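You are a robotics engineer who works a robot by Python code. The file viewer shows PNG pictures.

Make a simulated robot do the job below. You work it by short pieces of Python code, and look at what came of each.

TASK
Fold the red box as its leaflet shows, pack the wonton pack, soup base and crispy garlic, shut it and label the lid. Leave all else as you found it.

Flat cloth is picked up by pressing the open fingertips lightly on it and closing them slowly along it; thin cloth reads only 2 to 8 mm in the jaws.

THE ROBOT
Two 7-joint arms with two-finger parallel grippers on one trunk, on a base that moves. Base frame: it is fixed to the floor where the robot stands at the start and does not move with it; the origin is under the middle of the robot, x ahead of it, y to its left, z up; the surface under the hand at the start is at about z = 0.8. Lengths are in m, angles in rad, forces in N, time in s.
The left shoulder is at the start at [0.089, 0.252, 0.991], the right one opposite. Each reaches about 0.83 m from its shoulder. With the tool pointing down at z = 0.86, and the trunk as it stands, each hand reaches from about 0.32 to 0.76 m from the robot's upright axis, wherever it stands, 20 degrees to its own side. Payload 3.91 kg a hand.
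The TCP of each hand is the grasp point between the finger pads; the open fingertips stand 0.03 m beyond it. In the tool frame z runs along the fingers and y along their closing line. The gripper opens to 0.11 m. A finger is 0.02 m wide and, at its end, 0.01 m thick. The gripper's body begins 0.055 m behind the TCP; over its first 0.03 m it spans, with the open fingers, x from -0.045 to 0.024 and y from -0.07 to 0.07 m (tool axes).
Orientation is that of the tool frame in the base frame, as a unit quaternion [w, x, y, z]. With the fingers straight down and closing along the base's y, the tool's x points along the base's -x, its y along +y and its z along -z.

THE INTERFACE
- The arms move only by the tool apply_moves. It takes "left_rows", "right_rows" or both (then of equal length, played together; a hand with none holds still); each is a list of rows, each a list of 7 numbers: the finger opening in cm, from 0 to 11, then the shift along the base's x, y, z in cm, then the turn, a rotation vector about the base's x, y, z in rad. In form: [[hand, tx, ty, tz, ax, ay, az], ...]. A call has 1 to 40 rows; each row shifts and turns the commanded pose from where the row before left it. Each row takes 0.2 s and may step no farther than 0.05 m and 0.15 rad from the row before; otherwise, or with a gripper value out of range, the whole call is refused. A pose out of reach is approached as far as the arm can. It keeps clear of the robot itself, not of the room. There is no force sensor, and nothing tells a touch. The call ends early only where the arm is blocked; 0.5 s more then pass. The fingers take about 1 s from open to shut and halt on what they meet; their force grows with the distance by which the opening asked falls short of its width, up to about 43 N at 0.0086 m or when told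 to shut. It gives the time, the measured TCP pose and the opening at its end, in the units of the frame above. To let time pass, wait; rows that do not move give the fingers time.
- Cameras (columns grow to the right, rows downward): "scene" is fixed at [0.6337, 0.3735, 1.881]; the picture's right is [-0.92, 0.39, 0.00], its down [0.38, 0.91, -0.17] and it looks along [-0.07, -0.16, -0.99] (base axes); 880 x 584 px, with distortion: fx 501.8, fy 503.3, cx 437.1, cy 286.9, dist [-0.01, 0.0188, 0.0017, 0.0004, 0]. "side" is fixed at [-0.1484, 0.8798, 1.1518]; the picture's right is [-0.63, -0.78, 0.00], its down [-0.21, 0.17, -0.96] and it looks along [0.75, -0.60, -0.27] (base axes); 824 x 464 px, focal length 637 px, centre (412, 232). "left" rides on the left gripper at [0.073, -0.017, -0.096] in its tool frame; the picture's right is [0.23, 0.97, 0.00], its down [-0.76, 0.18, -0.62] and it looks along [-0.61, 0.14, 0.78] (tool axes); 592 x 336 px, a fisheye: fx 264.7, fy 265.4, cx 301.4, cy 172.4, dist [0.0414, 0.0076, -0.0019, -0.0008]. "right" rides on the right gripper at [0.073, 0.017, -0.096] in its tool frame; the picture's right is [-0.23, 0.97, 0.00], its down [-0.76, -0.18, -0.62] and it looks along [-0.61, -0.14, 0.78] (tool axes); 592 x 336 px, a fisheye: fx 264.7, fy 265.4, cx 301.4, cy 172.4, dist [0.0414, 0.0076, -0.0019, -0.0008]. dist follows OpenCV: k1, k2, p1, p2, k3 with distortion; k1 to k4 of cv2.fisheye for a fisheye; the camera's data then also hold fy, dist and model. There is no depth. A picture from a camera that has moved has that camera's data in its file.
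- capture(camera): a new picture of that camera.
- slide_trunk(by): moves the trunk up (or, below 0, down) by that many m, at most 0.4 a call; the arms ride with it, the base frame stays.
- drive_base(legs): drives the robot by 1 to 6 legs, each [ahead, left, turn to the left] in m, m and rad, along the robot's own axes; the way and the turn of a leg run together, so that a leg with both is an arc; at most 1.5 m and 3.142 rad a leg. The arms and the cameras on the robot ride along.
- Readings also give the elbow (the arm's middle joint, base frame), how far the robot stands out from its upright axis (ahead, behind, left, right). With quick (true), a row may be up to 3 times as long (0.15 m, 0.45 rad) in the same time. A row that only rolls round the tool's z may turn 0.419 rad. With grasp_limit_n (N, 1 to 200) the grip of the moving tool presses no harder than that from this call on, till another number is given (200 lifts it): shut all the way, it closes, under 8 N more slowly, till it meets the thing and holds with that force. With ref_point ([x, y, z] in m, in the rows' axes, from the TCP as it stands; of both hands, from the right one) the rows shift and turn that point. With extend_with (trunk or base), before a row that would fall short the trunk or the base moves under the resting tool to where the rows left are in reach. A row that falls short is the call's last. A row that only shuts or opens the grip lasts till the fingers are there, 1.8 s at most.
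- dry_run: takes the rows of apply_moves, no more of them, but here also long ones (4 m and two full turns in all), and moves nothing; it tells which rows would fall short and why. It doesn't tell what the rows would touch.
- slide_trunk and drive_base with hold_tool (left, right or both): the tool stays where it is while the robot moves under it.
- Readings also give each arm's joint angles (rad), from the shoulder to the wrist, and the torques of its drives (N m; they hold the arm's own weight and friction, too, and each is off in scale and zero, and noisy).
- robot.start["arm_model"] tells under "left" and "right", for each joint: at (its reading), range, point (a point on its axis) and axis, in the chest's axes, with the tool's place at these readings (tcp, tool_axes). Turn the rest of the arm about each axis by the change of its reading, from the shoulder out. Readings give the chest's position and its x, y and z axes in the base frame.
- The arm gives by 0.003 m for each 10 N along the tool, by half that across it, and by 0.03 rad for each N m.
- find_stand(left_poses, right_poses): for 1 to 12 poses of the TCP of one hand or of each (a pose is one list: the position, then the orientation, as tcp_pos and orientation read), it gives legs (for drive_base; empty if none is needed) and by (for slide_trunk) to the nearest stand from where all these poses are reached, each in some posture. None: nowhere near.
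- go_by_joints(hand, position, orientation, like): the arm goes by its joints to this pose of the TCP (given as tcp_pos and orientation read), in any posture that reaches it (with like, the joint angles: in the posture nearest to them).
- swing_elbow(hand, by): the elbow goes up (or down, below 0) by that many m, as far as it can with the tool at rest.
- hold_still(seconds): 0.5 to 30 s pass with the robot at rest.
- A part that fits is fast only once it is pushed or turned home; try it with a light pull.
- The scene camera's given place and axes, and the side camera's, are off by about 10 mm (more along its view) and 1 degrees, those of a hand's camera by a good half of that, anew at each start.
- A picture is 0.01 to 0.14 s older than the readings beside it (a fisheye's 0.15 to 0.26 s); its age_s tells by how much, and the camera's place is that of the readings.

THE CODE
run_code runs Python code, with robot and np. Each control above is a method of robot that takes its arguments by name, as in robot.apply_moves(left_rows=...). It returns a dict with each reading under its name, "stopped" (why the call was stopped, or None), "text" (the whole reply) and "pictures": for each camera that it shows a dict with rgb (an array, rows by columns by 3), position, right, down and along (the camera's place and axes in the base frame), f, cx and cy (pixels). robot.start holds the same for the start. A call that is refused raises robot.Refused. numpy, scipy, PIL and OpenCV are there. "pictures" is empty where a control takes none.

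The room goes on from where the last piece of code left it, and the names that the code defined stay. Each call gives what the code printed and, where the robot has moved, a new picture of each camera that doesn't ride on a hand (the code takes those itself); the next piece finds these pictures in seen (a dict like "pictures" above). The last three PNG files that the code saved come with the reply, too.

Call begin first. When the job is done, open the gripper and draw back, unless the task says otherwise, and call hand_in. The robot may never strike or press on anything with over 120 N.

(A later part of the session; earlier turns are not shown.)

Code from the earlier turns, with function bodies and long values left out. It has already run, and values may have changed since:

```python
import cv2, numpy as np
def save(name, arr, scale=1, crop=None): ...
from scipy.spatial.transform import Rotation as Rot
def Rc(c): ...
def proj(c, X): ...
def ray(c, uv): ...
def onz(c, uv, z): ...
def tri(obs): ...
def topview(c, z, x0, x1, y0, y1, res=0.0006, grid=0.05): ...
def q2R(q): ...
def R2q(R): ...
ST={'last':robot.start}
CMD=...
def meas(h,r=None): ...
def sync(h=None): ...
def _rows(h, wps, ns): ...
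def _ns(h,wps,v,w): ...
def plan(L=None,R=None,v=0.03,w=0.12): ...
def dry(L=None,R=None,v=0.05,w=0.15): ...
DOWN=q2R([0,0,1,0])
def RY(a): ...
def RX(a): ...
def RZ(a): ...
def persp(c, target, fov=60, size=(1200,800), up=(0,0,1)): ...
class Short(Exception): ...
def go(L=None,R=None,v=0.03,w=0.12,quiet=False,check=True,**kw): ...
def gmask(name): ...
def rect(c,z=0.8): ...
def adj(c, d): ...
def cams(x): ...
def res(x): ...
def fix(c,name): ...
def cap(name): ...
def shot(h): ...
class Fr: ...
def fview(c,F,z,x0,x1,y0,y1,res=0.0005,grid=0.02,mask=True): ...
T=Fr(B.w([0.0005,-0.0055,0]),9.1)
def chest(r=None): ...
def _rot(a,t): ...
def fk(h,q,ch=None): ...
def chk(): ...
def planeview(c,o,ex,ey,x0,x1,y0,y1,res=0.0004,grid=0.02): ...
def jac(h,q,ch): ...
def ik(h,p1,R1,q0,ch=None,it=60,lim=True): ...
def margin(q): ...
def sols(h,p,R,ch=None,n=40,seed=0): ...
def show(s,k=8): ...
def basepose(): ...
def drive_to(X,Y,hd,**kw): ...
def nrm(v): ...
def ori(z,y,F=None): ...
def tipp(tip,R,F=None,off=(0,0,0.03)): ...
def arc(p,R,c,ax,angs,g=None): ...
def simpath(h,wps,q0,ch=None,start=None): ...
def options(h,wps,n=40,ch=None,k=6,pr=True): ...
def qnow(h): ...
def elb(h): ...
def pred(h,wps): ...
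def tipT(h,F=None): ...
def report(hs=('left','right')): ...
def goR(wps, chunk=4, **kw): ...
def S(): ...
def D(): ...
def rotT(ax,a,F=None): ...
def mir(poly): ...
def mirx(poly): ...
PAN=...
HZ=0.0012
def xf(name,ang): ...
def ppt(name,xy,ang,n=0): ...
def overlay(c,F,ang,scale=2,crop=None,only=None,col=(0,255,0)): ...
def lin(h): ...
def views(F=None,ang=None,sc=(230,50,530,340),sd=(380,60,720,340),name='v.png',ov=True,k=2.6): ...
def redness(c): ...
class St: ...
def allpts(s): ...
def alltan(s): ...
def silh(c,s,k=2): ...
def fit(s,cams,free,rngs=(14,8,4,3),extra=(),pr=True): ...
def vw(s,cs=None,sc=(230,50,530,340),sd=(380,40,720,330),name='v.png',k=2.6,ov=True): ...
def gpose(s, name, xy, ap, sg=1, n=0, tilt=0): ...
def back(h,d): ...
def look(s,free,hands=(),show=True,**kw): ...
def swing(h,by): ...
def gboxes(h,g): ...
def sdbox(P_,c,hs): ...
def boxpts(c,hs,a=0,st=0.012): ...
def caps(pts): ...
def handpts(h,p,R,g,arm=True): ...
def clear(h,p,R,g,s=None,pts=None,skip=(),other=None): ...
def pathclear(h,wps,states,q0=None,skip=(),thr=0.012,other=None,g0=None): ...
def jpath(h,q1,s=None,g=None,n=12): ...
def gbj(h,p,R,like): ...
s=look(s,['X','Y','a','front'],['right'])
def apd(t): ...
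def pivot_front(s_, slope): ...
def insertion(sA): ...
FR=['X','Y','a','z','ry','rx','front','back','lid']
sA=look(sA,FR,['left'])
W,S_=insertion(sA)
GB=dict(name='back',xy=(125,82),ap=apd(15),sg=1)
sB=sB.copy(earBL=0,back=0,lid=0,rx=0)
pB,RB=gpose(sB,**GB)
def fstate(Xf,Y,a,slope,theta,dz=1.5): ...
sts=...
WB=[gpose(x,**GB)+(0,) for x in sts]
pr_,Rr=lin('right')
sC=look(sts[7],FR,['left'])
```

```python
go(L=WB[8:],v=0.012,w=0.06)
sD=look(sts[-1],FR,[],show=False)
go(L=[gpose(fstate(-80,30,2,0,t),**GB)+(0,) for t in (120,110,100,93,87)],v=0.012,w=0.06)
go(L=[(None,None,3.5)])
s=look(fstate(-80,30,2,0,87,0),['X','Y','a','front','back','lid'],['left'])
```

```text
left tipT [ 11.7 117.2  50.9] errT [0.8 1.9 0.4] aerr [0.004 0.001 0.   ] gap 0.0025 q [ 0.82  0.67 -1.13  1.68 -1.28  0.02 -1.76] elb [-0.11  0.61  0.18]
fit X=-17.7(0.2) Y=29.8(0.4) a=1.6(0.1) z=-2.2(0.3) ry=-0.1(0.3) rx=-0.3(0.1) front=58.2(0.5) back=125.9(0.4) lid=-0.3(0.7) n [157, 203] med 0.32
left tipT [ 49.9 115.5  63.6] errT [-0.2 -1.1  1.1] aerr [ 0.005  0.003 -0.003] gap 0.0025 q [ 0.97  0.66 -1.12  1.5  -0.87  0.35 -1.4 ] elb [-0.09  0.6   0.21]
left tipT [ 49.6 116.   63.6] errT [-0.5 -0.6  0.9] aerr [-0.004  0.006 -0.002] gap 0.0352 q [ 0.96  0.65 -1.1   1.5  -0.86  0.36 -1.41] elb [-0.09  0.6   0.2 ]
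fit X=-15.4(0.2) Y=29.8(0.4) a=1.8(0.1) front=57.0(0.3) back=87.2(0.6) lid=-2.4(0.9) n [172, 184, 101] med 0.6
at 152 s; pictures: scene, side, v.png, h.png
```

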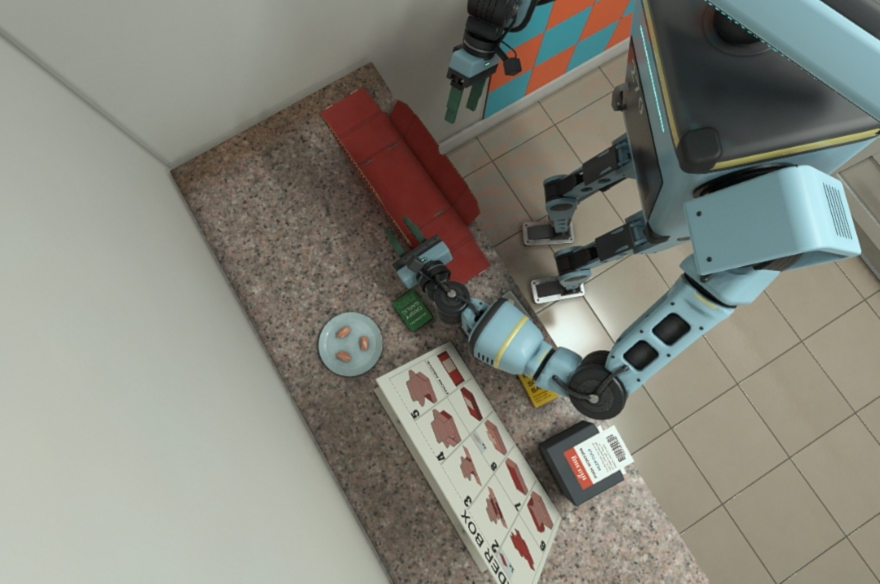

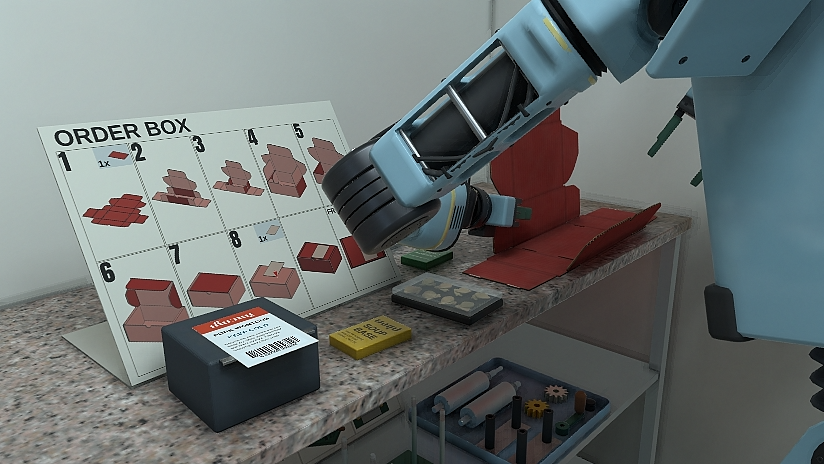

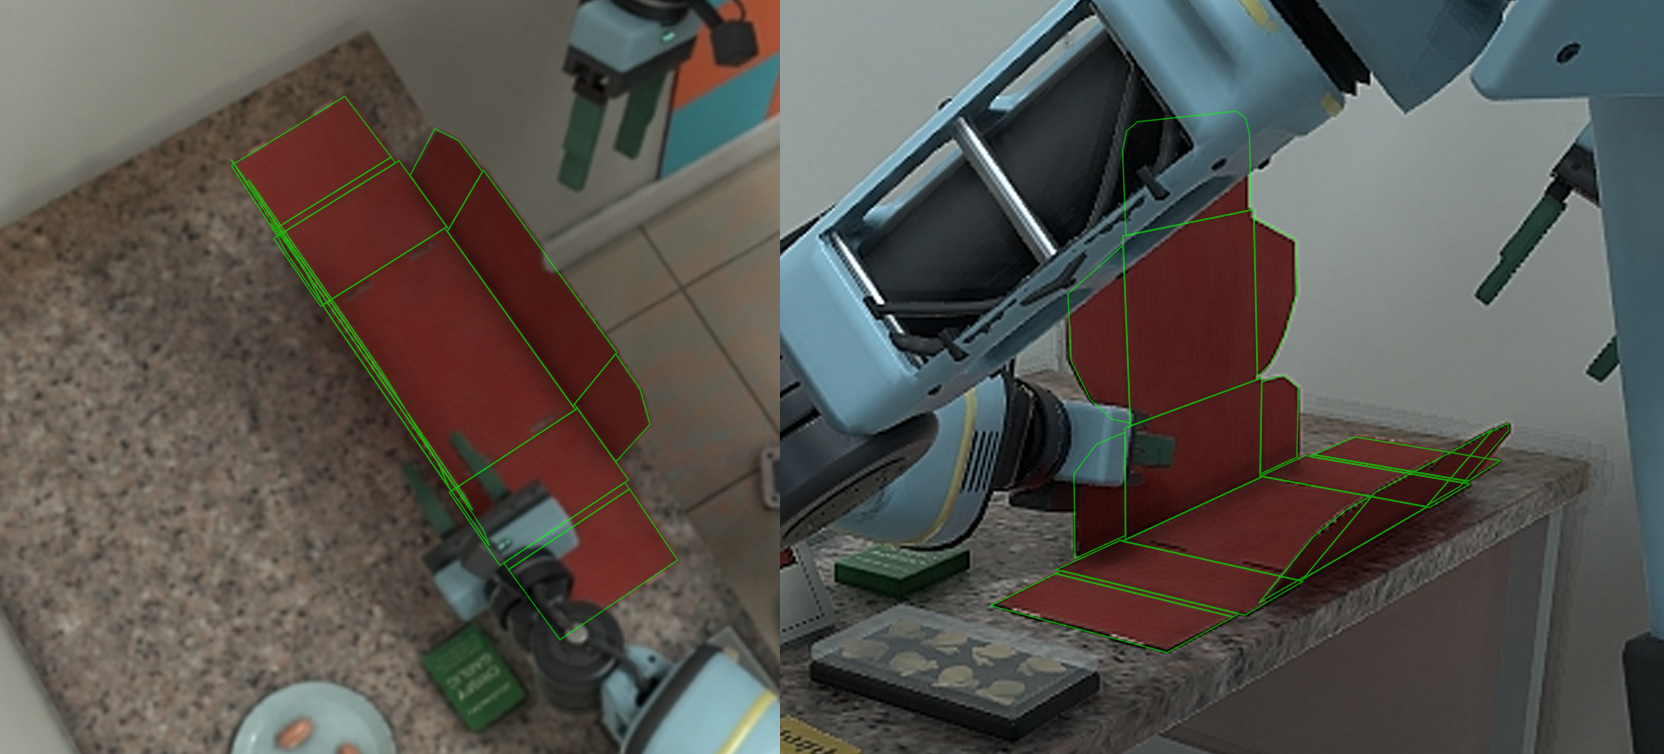

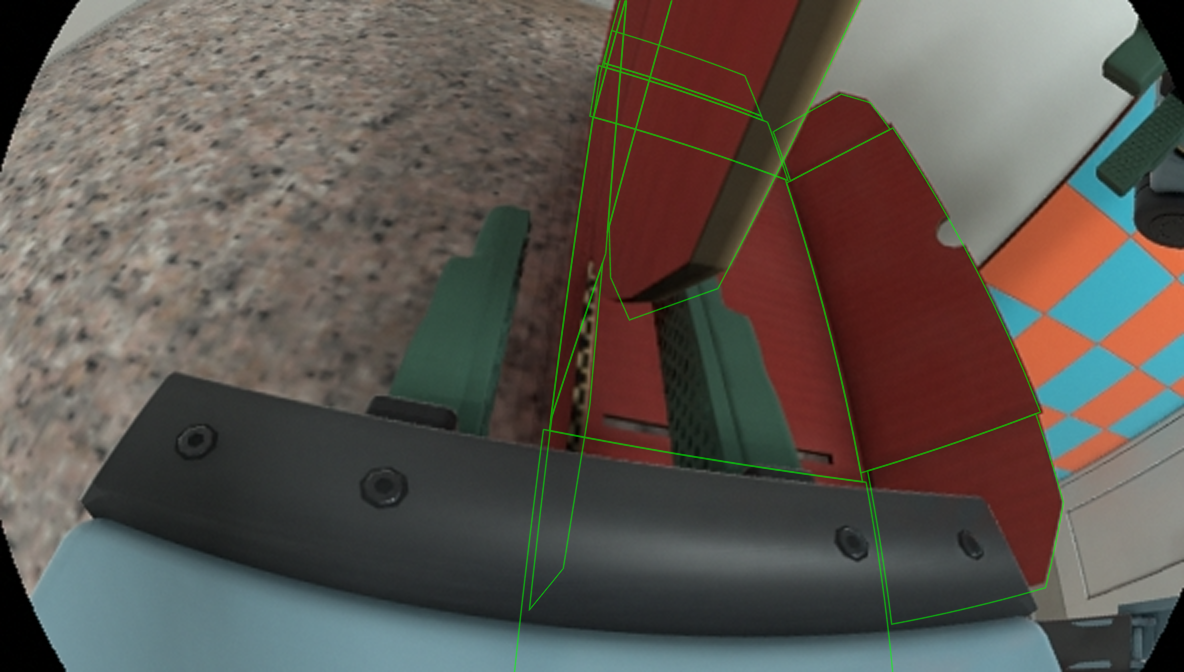

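```python
s=fit(s.copy(lid=0,back=86),ST['cams'],['X','Y','a','front','back'])
def apf(psi): return (np.cos(np.radians(psi)),-np.sin(np.radians(psi)))
pl,Rl=lin('left')
for psi,xy in ((58,(-116,32)),(62,(-118,32))):
    G=dict(name='front',xy=xy,ap=apf(psi),sg=1)
    p,R=gpose(s,**G)
    w0=[(back('left',0.05),Rl,3.5),(back('left',0.09),Rl,3.5),(back('left',0.09)+T.R.apply([-0.08,0,0.06]),Rl,3.5)]
    Rmid=Rot.from_rotvec((R*Rl.inv()).as_rotvec()*0.5)*Rl
    w1=[(tipp([-0.1,0.17,0.16],Rmid),Rmid,3.5),(p-R.apply([0,0,0.07])+[0,0,0.02],R,3.5),(p-R.apply([0,0,0.06]),R,3.5),(p,R,3.5)]
    sts=[s.copy(front=a) for a in (70,90,105,115,122,128)]
    w2=[gpose(x,**G)+(0.3,) for x in sts]
    print(psi,np.degrees((R*Rl.inv()).magnitude()))
    pathclear('left',w0+w1+w2,[s]*7+sts,skip=[(f,n) for f in 'fFc' for n in('front','back','earBL','lid','wingL')],thr=0.02)
```

```text
fit X=-15.4(0.2) Y=29.4(0.4) a=1.8(0.1) front=57.0(0.3) back=86.0(0.3) n [143, 183, 86] med 0.61
58 146.99346629136798
left margin 0.14 qend [ 1.08  0.5  -1.26  1.47  1.95 -0.58 -0.47] elb [-0.07  0.54  0.21] minY 0.54 | close: body/earBL 0@12, rail/earFL 5@10, F-/earFL 5@12, F+/earFL 5@7, flange/wingL 6@12, c-/earFL 6@12, c+/earFL 6@12, rail/earBL 6@12, cam/earFL 7@12, rail/back 9@12, body/back 11@12, body/earFL 11@6, body/wingL 12@11, rail/front 14@12
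62 146.50626775644412
left margin 0.16 qend [ 1.11  0.53 -1.34  1.49  2.1  -0.47 -0.59] elb [-0.07  0.54  0.21] minY 0.54 | close: body/earBL 1@12, rail/earFL 2@8, F-/earFL 3@10, F+/earFL 3@8, c-/earFL 3@10, c+/earFL 3@10, body/earFL 6@6, rail/earBL 7@12, cam/earFL 8@12, cam/table 11@6, rail/back 12@12, flange/wingL 13@12, cam/topL 14@12, cam/inL 14@12
at 152 s; pictures: none, as the robot has not moved
```

```python
G=dict(name='front',xy=(-118,32),ap=apf(60),sg=1)
p,R=gpose(s,**G)
w1=[(tipp([-0.1,0.17,0.16],Rmid),Rmid,3.5),(p-R.apply([0,0,0.07])+[0,0,0.025],R,3.5),(p-R.apply([0,0,0.06])+[0,0,0.005],R,3.5)]
go(L=w0,v=0.02,quiet=True); go(L=w1,v=0.025)
s=look(s,['X','Y','a','front','back'],['left'],show=False)
sync('left')
p,R=gpose(s,**G)
go(L=[(p,R,3)],v=0.012); go(L=[(None,None,0)])
sz=s.copy(z=1.0)
go(L=[gpose(sz.copy(front=a),**G)+(0,) for a in list(np.arange(63,127,5))+[127]],v=0.02,w=0.08)
sD=look(s.copy(front=127),['X','Y','a','z','front','back'],[],show=False)
go(L=[gpose(sz.copy(front=a),**G)+(0,) for a in np.arange(122,86,-5)],v=0.02,w=0.1)
go(L=[(None,None,3)])
s=look(s.copy(front=87),['X','Y','a','front','back'],['left'])
```

```text
left tipT [-128.   110.2   76.9] errT [0.3 0.4 1.1] aerr [-0.002 -0.001 -0.001] gap 0.0352 q [ 0.63  0.57 -1.16  2.18 -0.12 -0.77  0.08] elb [-0.16  0.6   0.14]
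fit X=-24.4(0.2) Y=29.9(0.4) a=1.4(0.1) front=65.9(0.4) back=83.7(0.1) n [435, 35, 152] med 0.69
left tipT [-111.6   57.5   50.8] errT [ 0.1 -2.3  1.2] aerr [-0.    -0.001  0.002] gap 0.0304 q [ 0.74  0.44 -1.17  1.96  0.07 -0.69  0.09] elb [-0.15  0.55  0.14]
left tipT [-112.3   57.    53.7] errT [-0.7 -2.7  3.9] aerr [-0.006 -0.012  0.003] gap 0.0027 q [ 0.74  0.44 -1.17  1.96  0.06 -0.69  0.09] elb [-0.15  0.55  0.14]
left tipT [-58.2  59.5  47. ] errT [ 0.2 -1.6  2.4] aerr [-0.004  0.002 -0.005] gap 0.0027 q [ 1.04  0.51 -1.21  1.52  1.88 -0.56 -0.44] elb [-0.08  0.54  0.2 ]
fit X=-26.9(0.1) Y=30.3(0.5) a=1.0(0.1) z=-0.1(0.3) front=126.1(1.2) back=83.6(0.1) n [428, 149] med 0.3
left tipT [-93.8  59.5  58.4] errT [-0.9 -0.7  3.2] aerr [-0.005 -0.     0.002] gap 0.0027 q [ 0.94  0.53 -1.25  1.9   0.53 -0.57  0.21] elb [-0.1   0.56  0.18]
left tipT [-95.6  61.   56. ] errT [-2.6  0.7  0.9] aerr [0.    0.007 0.001] gap 0.0296 q [ 0.94  0.53 -1.25  1.89  0.53 -0.57  0.21] elb [-0.1   0.56  0.18]
fit X=-26.5(0.1) Y=30.1(0.5) a=1.6(0.1) front=85.8(0.2) back=83.4(0.1) n [419, 137, 92] med 0.32
at 172 s; pictures: scene, side, v.png, h.png
```

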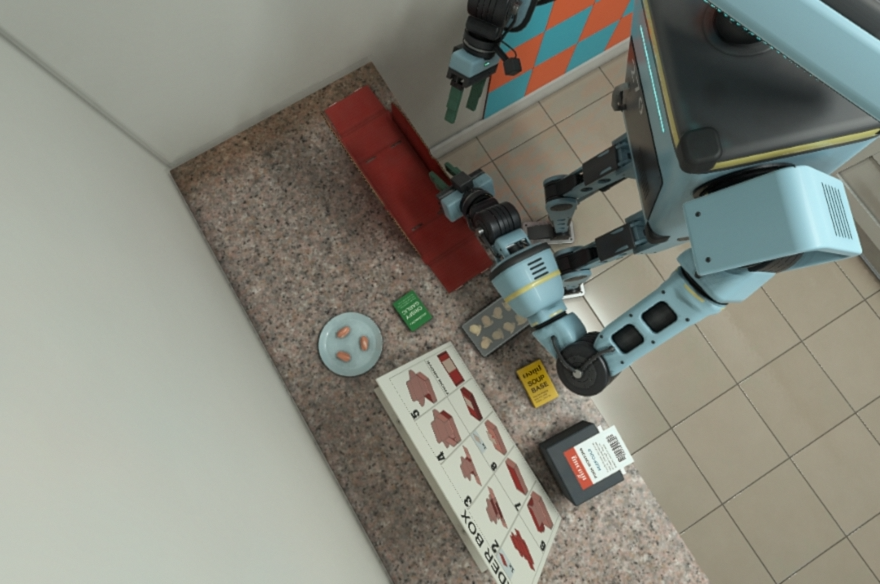

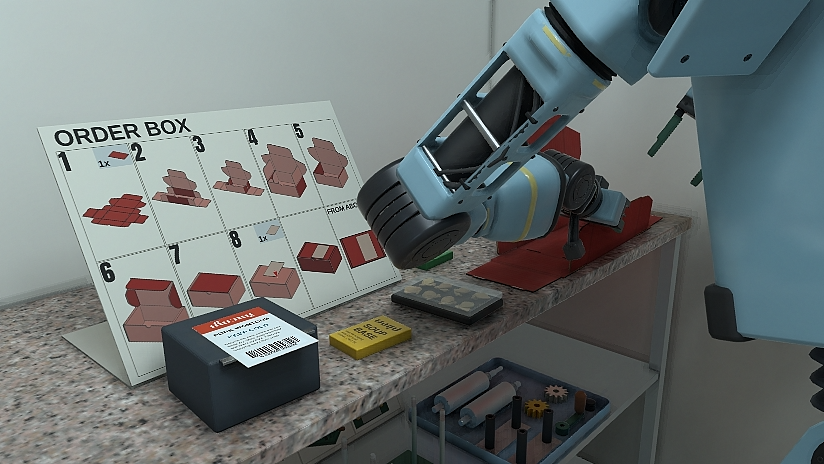

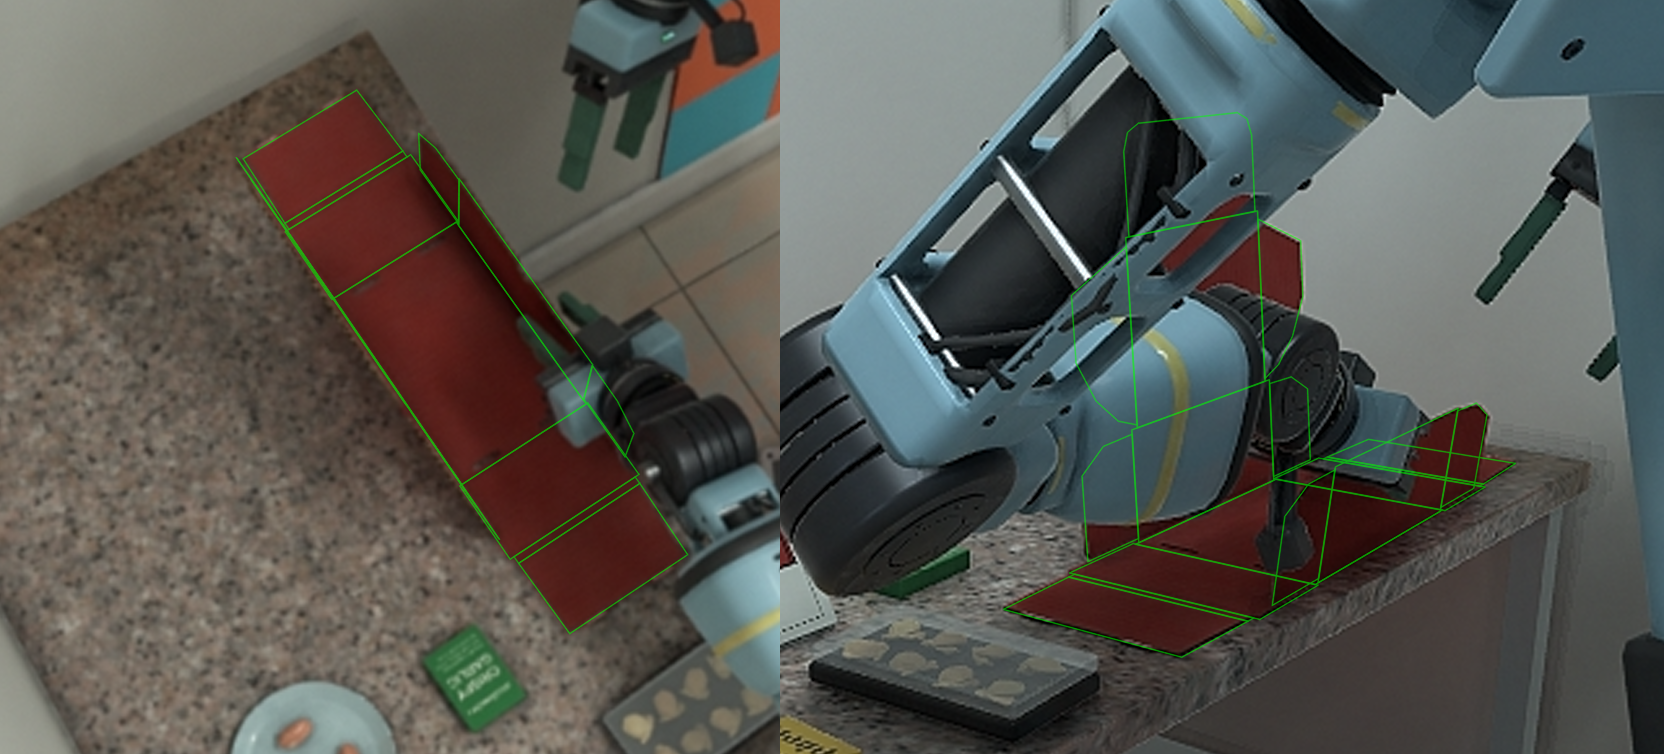

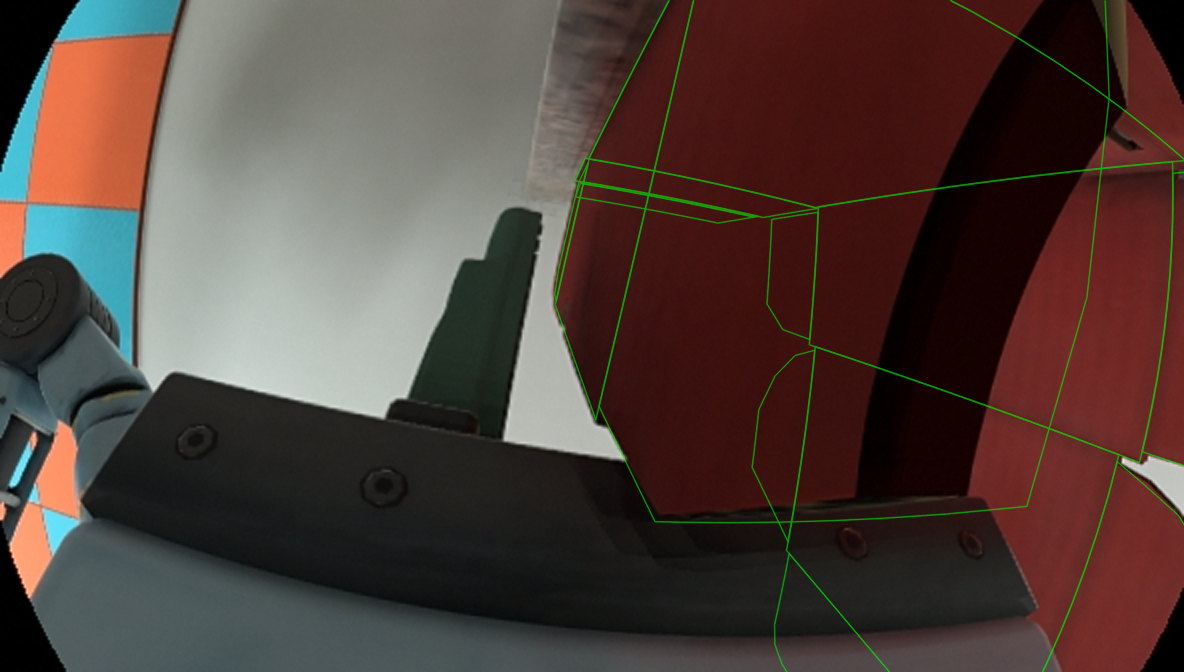

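```python
def chest_at(X,Y,hd):
    x,y,a=ST['last']['robot x, y, heading']; cp,cR=chest()
    Q=RZ(hd+T.a-np.degrees(a)); g=T.w([X,Y,0])
    rel=cp-np.array([x,y,0]); return np.array([g[0],g[1],0])+Q.apply(rel), Q.as_matrix()@cR
def fingerpts(g):
    g=g/200; out=[]
    for sgn in (1,-1):
        for z,t in [(zz,0.010) for zz in np.linspace(0.03,0.002,8)]+[(zz,0.015) for zz in np.linspace(0,-0.045,10)]:
            for x in (-0.01,0,0.01):
                for y in (g,g+t): out.append((x,sgn*y,z))
    return np.array(out)
TH=0.0014
def touch(s,name,xy,R,g=0.0,side=-1,gap=0.0,only=None):
    # place the fingertip at the panel's point xy so that the fingers just touch its face (side -1: outer face)
    M,t=xf(name,s.d); Mw=s.F.R.as_matrix()@M; tw=s.F.w(t); n=Mw[:,2]*side
    FP=fingerpts(g); off=np.array([0,0,0.03])
    if only is not None: FP=FP[FP[:,1]*only>=0]; off=off+[0,only*(g/200+0.005),0]
    p=s.pt(name,xy)-R.apply(off)
    Lc=(p+R.apply(FP)-tw)@Mw; poly=np.float32(PAN[name][3])
    ins=np.array([cv2.pointPolygonTest(poly,(float(a*1000),float(b*1000)),True)>-1.5 for a,b,_ in Lc])
    d=(Lc[ins,2]*side).min()
    return p+n*(TH+gap-d),R
def azt(az,tilt,roll=0,F=None): return (F or T).R*RZ(az)*RY(-tilt)*DOWN*RZ(roll)
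_chest=chest
def planR(sb):
    W=[];S_=[];F=sb.F
    Rf=azt(15,15,0,F)
    p,_=touch(sb,'earFR',(-95,-148),Rf,gap=0.012); W+=[(p+[0,0,0.08],Rf,0),(p,Rf,0)]; S_+=[sb,sb]
    for a in list(range(0,131,10))+[134]:
        x=sb.copy(earFR=a); W.append(touch(x,'earFR',(-95,-148),Rf)+(0,)); S_.append(x)
    s2=sb.copy(earFR=92); W2=[];S2=[]
    Rb=lambda a:azt(np.interp(a,[0,20,75,134],[90,80,25,20]),np.interp(a,[0,30,80,134],[42,38,25,22]),0,F)
    p,_=touch(s2,'earBR',(85,-148),Rb(0),gap=0.01); W2+=[(p+F.R.apply([0,-0.03,0.02]),Rb(0),0),(p,Rb(0),0)]; S2+=[s2,s2]
    for a in list(range(0,131,10))+[134]:
        x=s2.copy(earBR=a); W2.append(touch(x,'earBR',(85,-148),Rb(a))+(0,)); S2.append(x)
    return W,S_,W2,S2
for (bx,by,ba),(X,Y,hd) in [((-25,85,0),(-0.45,0.27,-10)),((-30,85,-8),(-0.45,0.29,-10)),((-25,85,0),(-0.43,0.30,-5))]:
    sb=s.copy(X=bx,Y=by,a=ba); W,S_,W2,S2=planR(sb); ch=chest_at(X,Y,hd)
    chest=lambda r=None:ch
    print('---',bx,by,ba,X,Y,hd)
    o=options('right',W2,k=3,n=30)
    oth=handpts('left',*gpose(sb,**G),0.3)
    if o:
        oo=max([x for x in o if x[0]] or o,key=lambda x:min(x[2],0.25)+x[5][:,1].min()*3)
        pathclear('right',W2,S2,oo[3],skip=[(f,'earBR') for f in 'fF'],other=oth,thr=0.02)
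        pathclear('right',W,S_,oo[4],skip=[(f,'earFR') for f in 'fF'],other=oth,thr=0.02)
    chest=_chest
```

```text
--- -25 85 0 -0.45 0.27 -10
True 23 m0.51 [ 1.51  0.57 -1.57  0.64  2.29 -1.36 -1.88] -> [ 1.73  0.78 -1.97  1.89  0.98 -0.86  0.85] elb [-0.21 -0.18  0.31] [-0.25 -0.24  0.37] minY -0.27 minZ 0.30 j2 0.55
True 23 m0.47 [ 1.32  0.51 -0.91  0.64  1.72 -1.54 -1.8 ] -> [ 0.98  0.73 -1.    1.89  0.79 -1.31  0.44] elb [-0.22 -0.17  0.27] [-0.32 -0.22  0.22] minY -0.25 minZ 0.22 j2 0.49
True 23 m0.35 [ 1.23  0.43 -0.51  0.64  1.37 -1.66 -1.8 ] -> [ 0.67  0.45 -0.51  1.89  0.56 -1.57  0.11] elb [-0.22 -0.15  0.25] [-0.35 -0.14  0.14] minY -0.19 minZ 0.14 j2 0.39
right margin 0.23 qend [ 0.53  0.06 -0.14  1.89  0.23 -1.74 -0.3 ] elb [-0.36 -0.02  0.1 ] minY -0.13 | close: F+/earFR -5@13, F-/earFR -0@14, f+/earFR 1@13, wrist/wall 3@0, f-/earFR 5@14, f+/table 11@1, f-/table 11@1, cam/wall 12@0, f+/outR 12@3, f-/outR 14@4, c+/earFR 15@13, rail/earFR 15@9, fore/wall 16@0, c-/earFR 19@14
right margin 0.00 qend [ 0.6   0.37 -0.41  1.99  0.48 -1.81  0.14] elb [-0.36 -0.11  0.12] minY -0.17 | close: 
--- -30 85 -8 -0.45 0.29 -10
True 23 m0.52 [ 1.43  0.79 -1.45  0.94  2.21 -1.24 -1.72] -> [ 1.51  0.88 -1.7   1.96  0.87 -1.02  0.9 ] elb [-0.27 -0.22  0.31] [-0.28 -0.24  0.33] minY -0.27 minZ 0.30 j2 0.75
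True 23 m0.52 [ 1.17  0.71 -0.84  0.94  1.77 -1.44 -1.62] -> [ 0.91  0.78 -0.94  1.96  0.73 -1.35  0.57] elb [-0.28 -0.2   0.26] [-0.34 -0.2   0.22] minY -0.25 minZ 0.22 j2 0.66
True 23 m0.45 [ 1.08  0.63 -0.57  0.94  1.55 -1.55 -1.61] -> [ 0.69  0.61 -0.63  1.96  0.61 -1.5   0.36] elb [-0.28 -0.18  0.23] [-0.36 -0.16  0.16] minY -0.22 minZ 0.16 j2 0.58
right margin 0.21 qend [ 0.48  0.07 -0.11  1.96  0.19 -1.75 -0.2 ] elb [-0.38 -0.    0.09] minY -0.13 | close: wrist/wall -7@0, F+/earFR -5@13, F-/earFR -0@14, f+/earFR 1@13, cam/wall 3@0, f-/earFR 5@14, fore/wall 8@0, f+/table 11@1, f-/table 11@1, f+/outR 12@3, f-/outR 14@4, c+/earFR 15@13, rail/earFR 15@9, stalk/wall 18@0
right margin 0.00 qend [ 0.56  0.42 -0.4   2.05  0.47 -1.82  0.28] elb [-0.38 -0.1   0.12] minY -0.16 | close: 
--- -25 85 0 -0.43 0.3 -5
True 23 m0.47 [ 1.45  0.84 -1.51  0.88  2.28 -1.32 -1.86] -> [ 1.55  1.04 -1.78  2.03  0.9  -0.92  0.78] elb [-0.21 -0.2   0.32] [-0.26 -0.24  0.35] minY -0.27 minZ 0.31 j2 0.81
True 23 m0.47 [ 1.16  0.74 -0.79  0.88  1.76 -1.54 -1.75] -> [ 0.8   0.93 -0.85  2.03  0.8  -1.27  0.45] elb [-0.23 -0.18  0.26] [-0.32 -0.22  0.23] minY -0.25 minZ 0.23 j2 0.72
True 23 m0.18 [ 1.01  0.5  -0.09  0.88  1.14 -1.83 -1.79] -> [ 0.41  0.22 -0.04  2.03  0.36 -1.75 -0.24] elb [-0.22 -0.13  0.21] [-0.36 -0.03  0.1 ] minY -0.13 minZ 0.10 j2 0.22
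right margin 0.18 qend [ 0.41  0.22 -0.04  2.03  0.36 -1.75 -0.24] elb [-0.36 -0.03  0.1 ] minY -0.13 | close: F+/earFR -5@13, F-/earFR -0@14, f+/earFR 1@13, wrist/wall 3@0, f-/earFR 5@14, f+/table 11@1, f-/table 11@1, cam/wall 12@0, f+/outR 12@3, f-/outR 14@4, c+/earFR 15@13, rail/earFR 15@9, fore/wall 16@0, c-/earFR 19@14
right margin 0.00 qend [ 0.42  0.43 -0.19  2.12  0.49 -1.84  0.08] elb [-0.36 -0.09  0.12] minY -0.14 | close:
at 172 s; pictures: none, as the robot has not moved
```

```python
def planR(sb):
    W=[];S_=[];F=sb.F; W2=[];S2=[]
    Rb=lambda a:azt(np.interp(a,[0,15,70,134],[85,80,25,20]),np.interp(a,[0,30,80,134],[34,34,30,30]),0,F)
    p,_=touch(sb,'earBR',(85,-153),Rb(0),gap=0.012); W2+=[(p,Rb(0),0)]; S2+=[sb]
    for a in list(range(0,131,10))+[134]:
        x=sb.copy(earBR=a); W2.append(touch(x,'earBR',(85,-153+min(a,40)/8),Rb(a))+(0,)); S2.append(x)
    s2=sb.copy(earBR=92)
    Rf=azt(15,28,0,F)
    p,_=touch(s2,'earFR',(-95,-146),Rf,gap=0.012); W+=[(p,Rf,0)]; S_+=[s2]
    for a in list(range(0,131,10))+[134]:
        x=s2.copy(earFR=a); W.append(touch(x,'earFR',(-95,-146),Rf)+(0,)); S_.append(x)
    return W,S_,W2,S2
def selfmotion(h,p,R,q0,ch,n=30,st=0.12):
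    q,ok,pts=ik(h,p,R,q0,ch)
    if not ok: return []
    out=[(q,pts)]
    for sg in (1,-1):
        qq=q.copy(); prev=None
        for i in range(n):
            J=jac(h,qq,ch)[3]; nv=np.linalg.svd(J)[2][-1]
            if prev is None: nv=nv*np.sign(nv[2])*sg
            elif nv@prev<0: nv=-nv
            prev=nv; q2=qq+nv*st
            if margin(q2)<0: break
            qq,ok,pts=ik(h,p,R,q2,ch,it=6)
            if not ok: break
            out.append((qq,pts))
    return out
def lowelb(h,p,R,q0,ch,m=0.28):
    c=[(T.l(pts[3])[1],q) for q,pts in selfmotion(h,p,R,q0,ch) if margin(q)>m and q[1]>-0.05 and pts[3][2]<pts[1][2]-0.03]
    return max(c,key=lambda x:x[0]) if c else (np.nan,None)
sb=s.copy(X=-25,Y=90,a=0); W,S_,W2,S2=planR(sb)
keys=[W2[0],W2[7],W2[-1],W[0],W[-1]]; pl,Rl=gpose(sb,**G)
for X,Y,hd in [(-0.47,0.30,-25),(-0.45,0.30,-15),(-0.48,0.28,-10),(-0.47,0.32,-10),(-0.44,0.34,-20),(-0.47,0.26,-15),(-0.5,0.26,-5),(-0.5,0.22,-10)]:
    ch=chest_at(X,Y,hd)
    r_=[lowelb('right',k[0],k[1],[1.1,0.5,-0.8,1.3,1.2,-1.5,-0.5],ch)[0] for k in keys]
    q,ok,_=ik('left',pl,Rl,qnow('left'),ch)
    print((X,Y,hd),np.round(r_,2),'left',ok,np.round(q,2))
```

```text
(-0.47, 0.3, -25) [  nan -0.01 -0.    0.02  0.01] left True [ 0.92  0.7  -1.28  2.    0.58 -0.49  0.16]
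(-0.45, 0.3, -15) [-0.06  0.01  0.02  0.01  0.03] left True [ 1.04  0.53 -1.41  1.91  0.68 -0.49  0.06]
(-0.48, 0.28, -10) [-0.03  0.01  0.01 -0.01  0.01] left True [ 1.22  0.5  -1.56  1.8   0.95 -0.37 -0.1 ]
(-0.47, 0.32, -10) [-0.02  0.02  0.06  0.02  0.06] left True [ 1.18  0.38 -1.52  1.74  0.86 -0.43 -0.04]
(-0.44, 0.34, -20) [ nan 0.04 0.05 0.03 0.06] left True [ 0.95  0.48 -1.33  1.91  0.54 -0.57  0.15]
(-0.47, 0.26, -15) [-0.07 -0.02 -0.01  0.01 -0.  ] left True [ 1.1   0.65 -1.46  1.94  0.8  -0.4  -0.02]
(-0.5, 0.26, -5) [-0.08 -0.01  0.01 -0.01  0.01] left True [ 1.41  0.43 -1.77  1.7   1.3  -0.22 -0.32]
(-0.5, 0.22, -10) [-0.08 -0.05 -0.03 -0.04 -0.05] left True [ 1.36  0.65 -1.73  1.85  1.2  -0.21 -0.27]
at 172 s; pictures: none, as the robot has not moved
```

```python
sync('left')
go(L=[gpose(s,**G)+(3,),(None,None,0)],quiet=True)
sb=s.copy(X=-25,Y=88,a=0,z=0.5)
go(L=[gpose(sb,**G)+(0,)],v=0.008)
go(L=[(None,None,3)],quiet=True)
goR([(CMD['right']['p']+T.R.apply([0.04,-0.05,0.05]),None,0)])
drive_to(-0.47,0.32,-10,hold_tool='both'); report()
s=look(sb.copy(z=0),['X','Y','a','front','back'],[])
```

```text
left tipT [-94.  118.4  54.8] errT [-0.1 -1.7  0.3] aerr [ 0.002 -0.01  -0.005] gap 0.0028 q [ 0.91  0.71 -1.26  2.01  0.56 -0.5   0.16] elb [-0.1   0.62  0.2 ]
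right tipT [-132.9  -34.5  200.6] errT [ 1.1 -0.4 -0.6] aerr [-0.004  0.008 -0.001] gap 0.0 q [ 0.89  0.6  -0.4   2.17 -2.03  1.72 -1.42] elb [-0.46 -0.18  0.19]
None (array([-0.475,  0.321]), np.float64(-9.9))
left tipT [-91.3 120.2  52.9] errT [0. 0. 0.] aerr [0. 0. 0.] gap 0.0298 q [ 1.19  0.37 -1.53  1.73  0.85 -0.43 -0.02] elb [-0.13  0.61  0.21]
right tipT [-130.8  -32.9  200.9] errT [0. 0. 0.] aerr [0. 0. 0.] gap 0.0 q [ 0.44  0.9   0.1   2.35 -1.88  1.62 -1.38] elb [-0.46 -0.2   0.21]
fit X=-25.2(0.4) Y=86.0(0.4) a=-0.5(0.1) front=85.0(0.4) back=82.3(0.1) n [186, 116] med 0.64
at 180 s; pictures: scene, side, v.png
```

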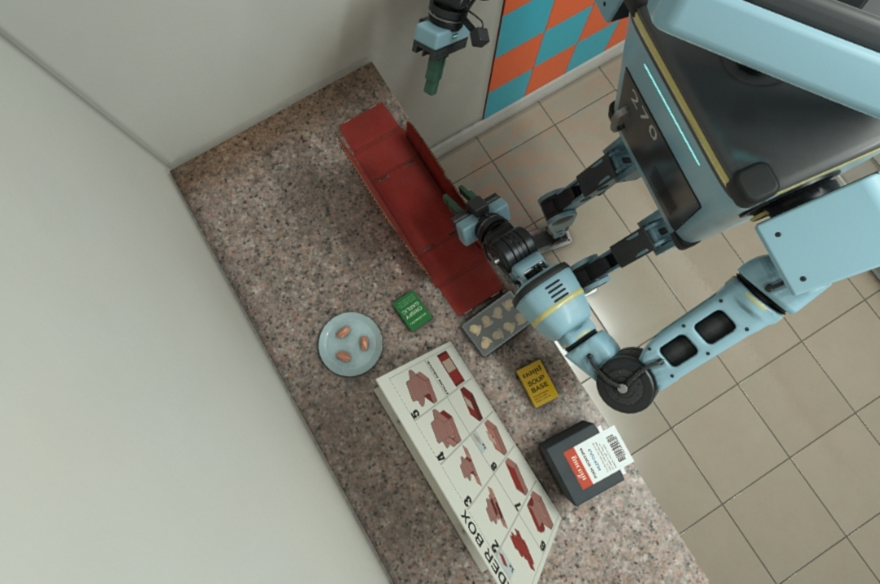

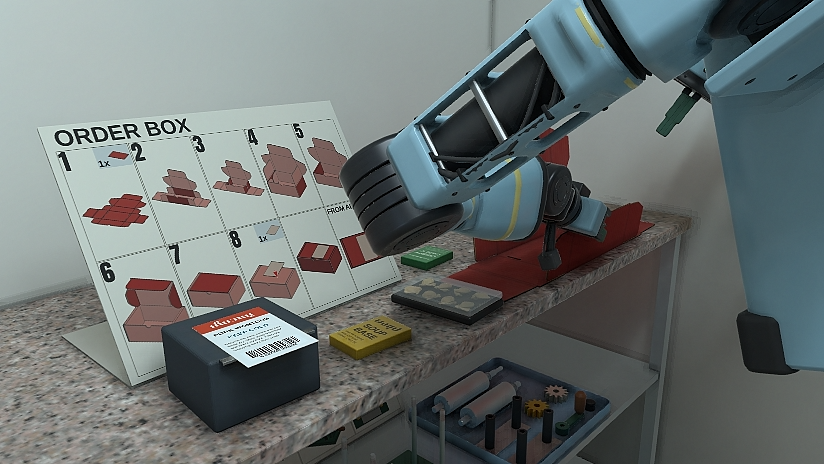

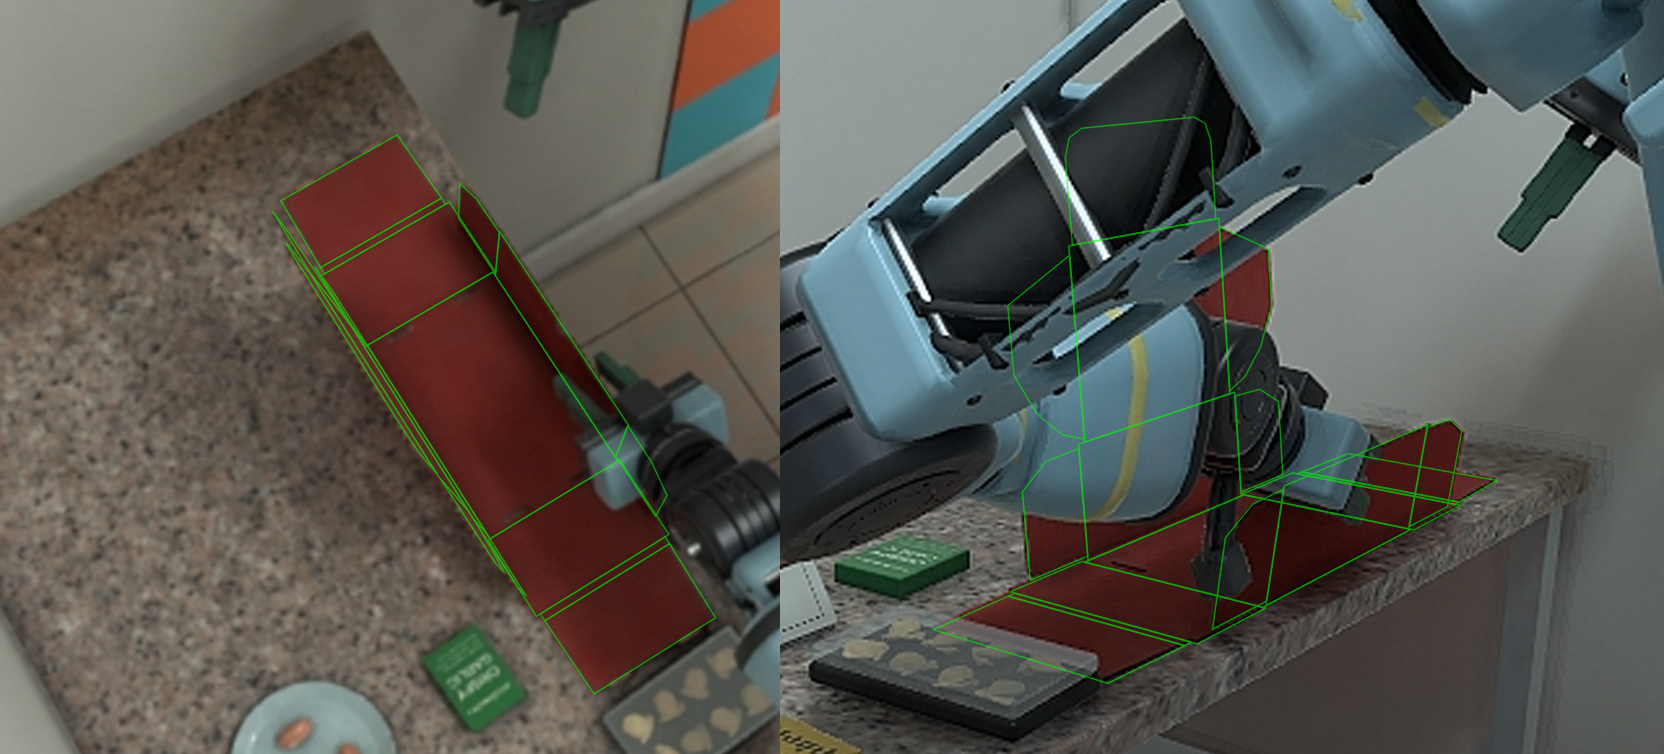

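```python
swing('right',-0.04)
for i in range(2):
    ST['last']=robot.hold_still(seconds=20)
    s=look(s,['X','Y','a','front','back','lid'],['left'],show=False)
```

```text
right tipT [-130.4  -33.   201.1] errT [ 0.4 -0.1  0.2] aerr [0. 0. 0.] gap 0.0 q [ 0.47  0.73  0.17  2.35 -1.95  1.79 -1.44] elb [-0.45 -0.17  0.18]
fit X=-23.2(0.2) Y=85.7(0.5) a=-0.4(0.1) front=83.4(0.3) back=82.1(0.5) lid=0.8(0.7) n [216, 121, 95] med 0.58
fit X=-23.0(0.2) Y=86.2(0.4) a=-0.5(0.1) front=83.2(0.2) back=85.6(0.6) lid=-3.8(0.9) n [170, 120, 93] med 0.55
at 222 s; pictures: scene, side
```

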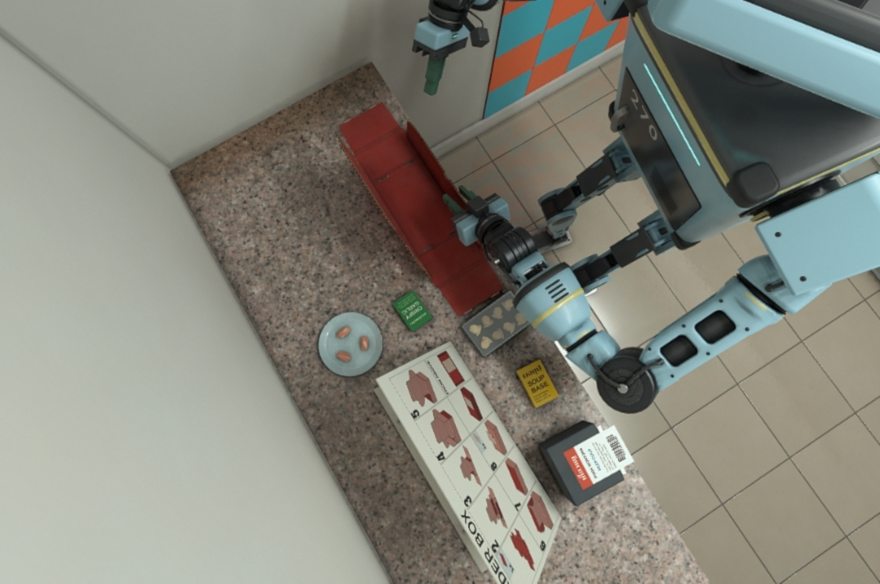

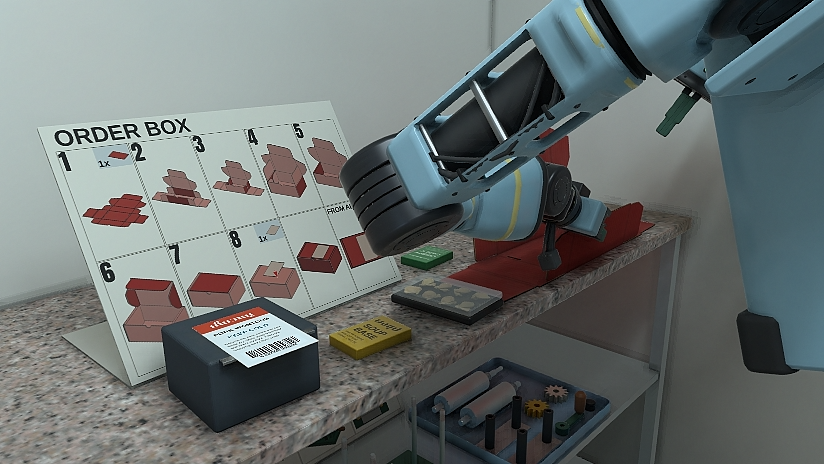

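```python
s=s.copy(X=-23.5,Y=86,a=-0.5,front=84,back=83,lid=0)
Rt=azt(35,30); pt_=tipp([-0.03,-0.06,0.17],Rt)
c_=[(q,T.l(pts[3])) for q,pts in selfmotion('right',pt_,Rt,[0.9,0.5,-0.7,1.9,0.7,-1.6,-0.2],chest())]
for q,e in sorted(c_,key=lambda x:x[1][2])[::3]: print(np.round(q,2),np.round(e,2))
qt=min(c_,key=lambda x:abs(x[1][1]+0.14)+(x[1][2]>0.3))[0]; print(qt)
jpath('right',qt,s,g=0.01,n=20)
for t in np.linspace(0,1,6):
    p,M,pts,_=fk('right',qnow('right')+(qt-qnow('right'))*t); print(np.round(T.l(p),2),np.round(T.l(pts[3]),2))
```

```text
[ 0.75  0.38  0.12  1.96  0.81 -1.98 -0.5 ] [-0.34 -0.09  0.15]
[ 0.74  0.58 -0.02  1.96  0.98 -1.82 -0.36] [-0.36 -0.14  0.17]
[ 0.77  0.77 -0.19  1.96  1.12 -1.64 -0.26] [-0.38 -0.18  0.21]
[ 0.85  0.95 -0.38  1.96  1.24 -1.46 -0.18] [-0.39 -0.21  0.25]
[ 0.99  1.08 -0.62  1.96  1.33 -1.3  -0.13] [-0.4  -0.24  0.29]
[ 1.17  1.17 -0.88  1.96  1.4  -1.17 -0.11] [-0.4  -0.25  0.33]
[ 1.38  1.22 -1.14  1.96  1.45 -1.08 -0.09] [-0.4  -0.25  0.36]
[ 1.6   1.24 -1.41  1.96  1.49 -0.99 -0.08] [-0.4  -0.26  0.38]
[ 1.83  1.24 -1.67  1.96  1.54 -0.92 -0.07] [-0.39 -0.26  0.4 ]
[ 2.05  1.22 -1.94  1.96  1.59 -0.83 -0.07] [-0.39 -0.26  0.43]
[ 2.26  1.18 -2.21  1.95  1.65 -0.74 -0.08] [-0.39 -0.25  0.45]
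[ 2.45  1.11 -2.46  1.95  1.73 -0.62 -0.1 ] [-0.38 -0.24  0.48]
[ 0.74312542  0.57636802 -0.02309763  1.95515704  0.97992748 -1.81866993 -0.36070038]
jpath cam/wall 48@0.7
[-0.14 -0.04  0.22] [-0.45 -0.17  0.18]
[-0.11  0.05  0.36] [-0.43 -0.16  0.17]
[-0.07 -0.02  0.49] [-0.42 -0.16  0.17]
[-0.   -0.15  0.47] [-0.4  -0.15  0.17]
[ 0.04 -0.16  0.31] [-0.38 -0.14  0.17]
[-0.04 -0.07  0.2 ] [-0.36 -0.14  0.17]
at 222 s; pictures: none, as the robot has not moved
```

```python
def gbq(h,q1,n=4):
    q0=qnow(h)
    for t in np.linspace(0,1,n+1)[1:]:
        q=q0+(q1-q0)*t; p,M,pts,_=fk(h,q); gbj(h,p,Rot.from_matrix(M),q)
        if np.abs(qnow(h)-q).max()>0.5: print('off plan'); break
    sync(h)
gbq('right',qt,5)
```

```text
STOP stopped (right hand): the arm was blocked; the commanded pose is now the measured one
right tipT [-134.7  101.2  302.2] errT [0. 0. 0.] aerr [0. 0. 0.] gap 0.0 q [ 0.62  1.1  -0.2   2.3  -1.16  0.97 -1.65] elb [-0.45 -0.24  0.28]
STOP stopped (right hand): the arm was blocked; the commanded pose is now the measured one
right tipT [-100.8   96.7  314.6] errT [0. 0. 0.] aerr [0. 0. 0.] gap 0.0 q [ 0.66  1.06 -0.22  2.29 -1.28  0.89 -1.42] elb [-0.44 -0.23  0.27]
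off plan
at 226 s; pictures: scene, side
```

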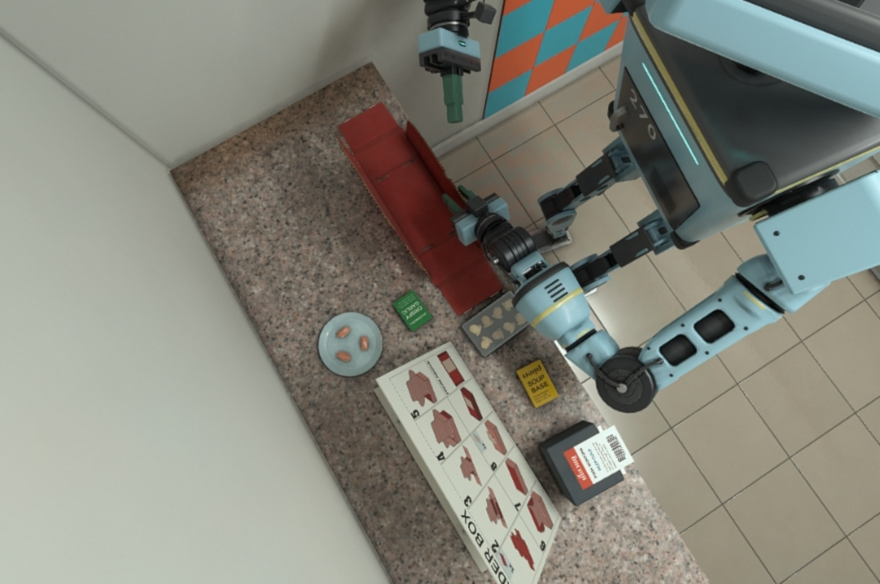

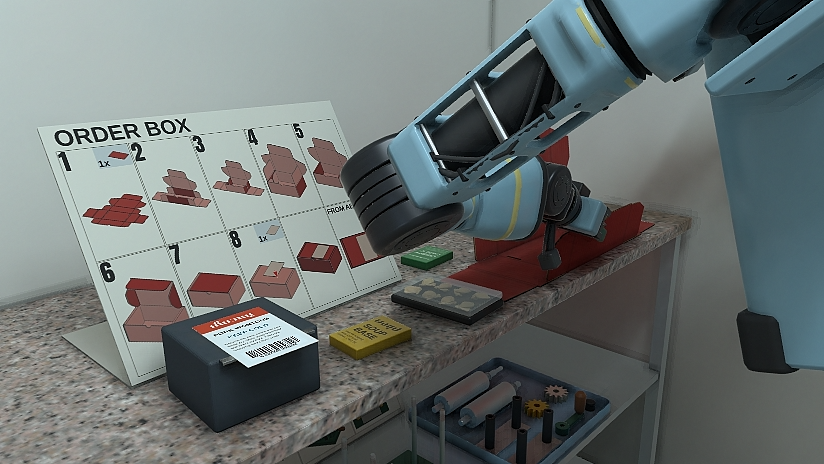

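```python
print(ST['last']['right_joint torques'])
sync()
swing('right',-0.08); print(ST['last']['stopped'],ST['last']['right_joint torques'])
# left hand off the front wall
go(L=[(back('left',0.06),None,3),(back('left',0.06)+[0,0,0.10],None,3)],v=0.02)
s=look(s,['X','Y','a','front','back'],['right'])
```

```text
[14.8, 12.61, 6.58, 1.29, 0.53, -0.97, 0.21]
right tipT [-101.8   99.4  315.3] errT [-1.1  2.8  0.8] aerr [-0.002 -0.001 -0.   ] gap 0.0 q [ 0.61  0.82 -0.04  2.29 -1.42  1.15 -1.35] elb [-0.42 -0.18  0.2 ]
None [14.36, 9.11, 6.19, 2.13, 0.2, -0.69, 0.24]
left tipT [-93.7 172.9 184.6] errT [0.6 1.8 0.7] aerr [ 0.     0.001 -0.004] gap 0.0298 q [ 1.36  0.56 -1.4   2.09  0.97 -0.65  0.1 ] elb [-0.11  0.67  0.27]
fit X=-24.2(0.2) Y=84.8(0.3) a=-0.6(0.1) front=82.2(0.4) back=82.4(0.1) n [178, 166, 87] med 0.53
at 229 s; pictures: scene, side, v.png, h.png
```

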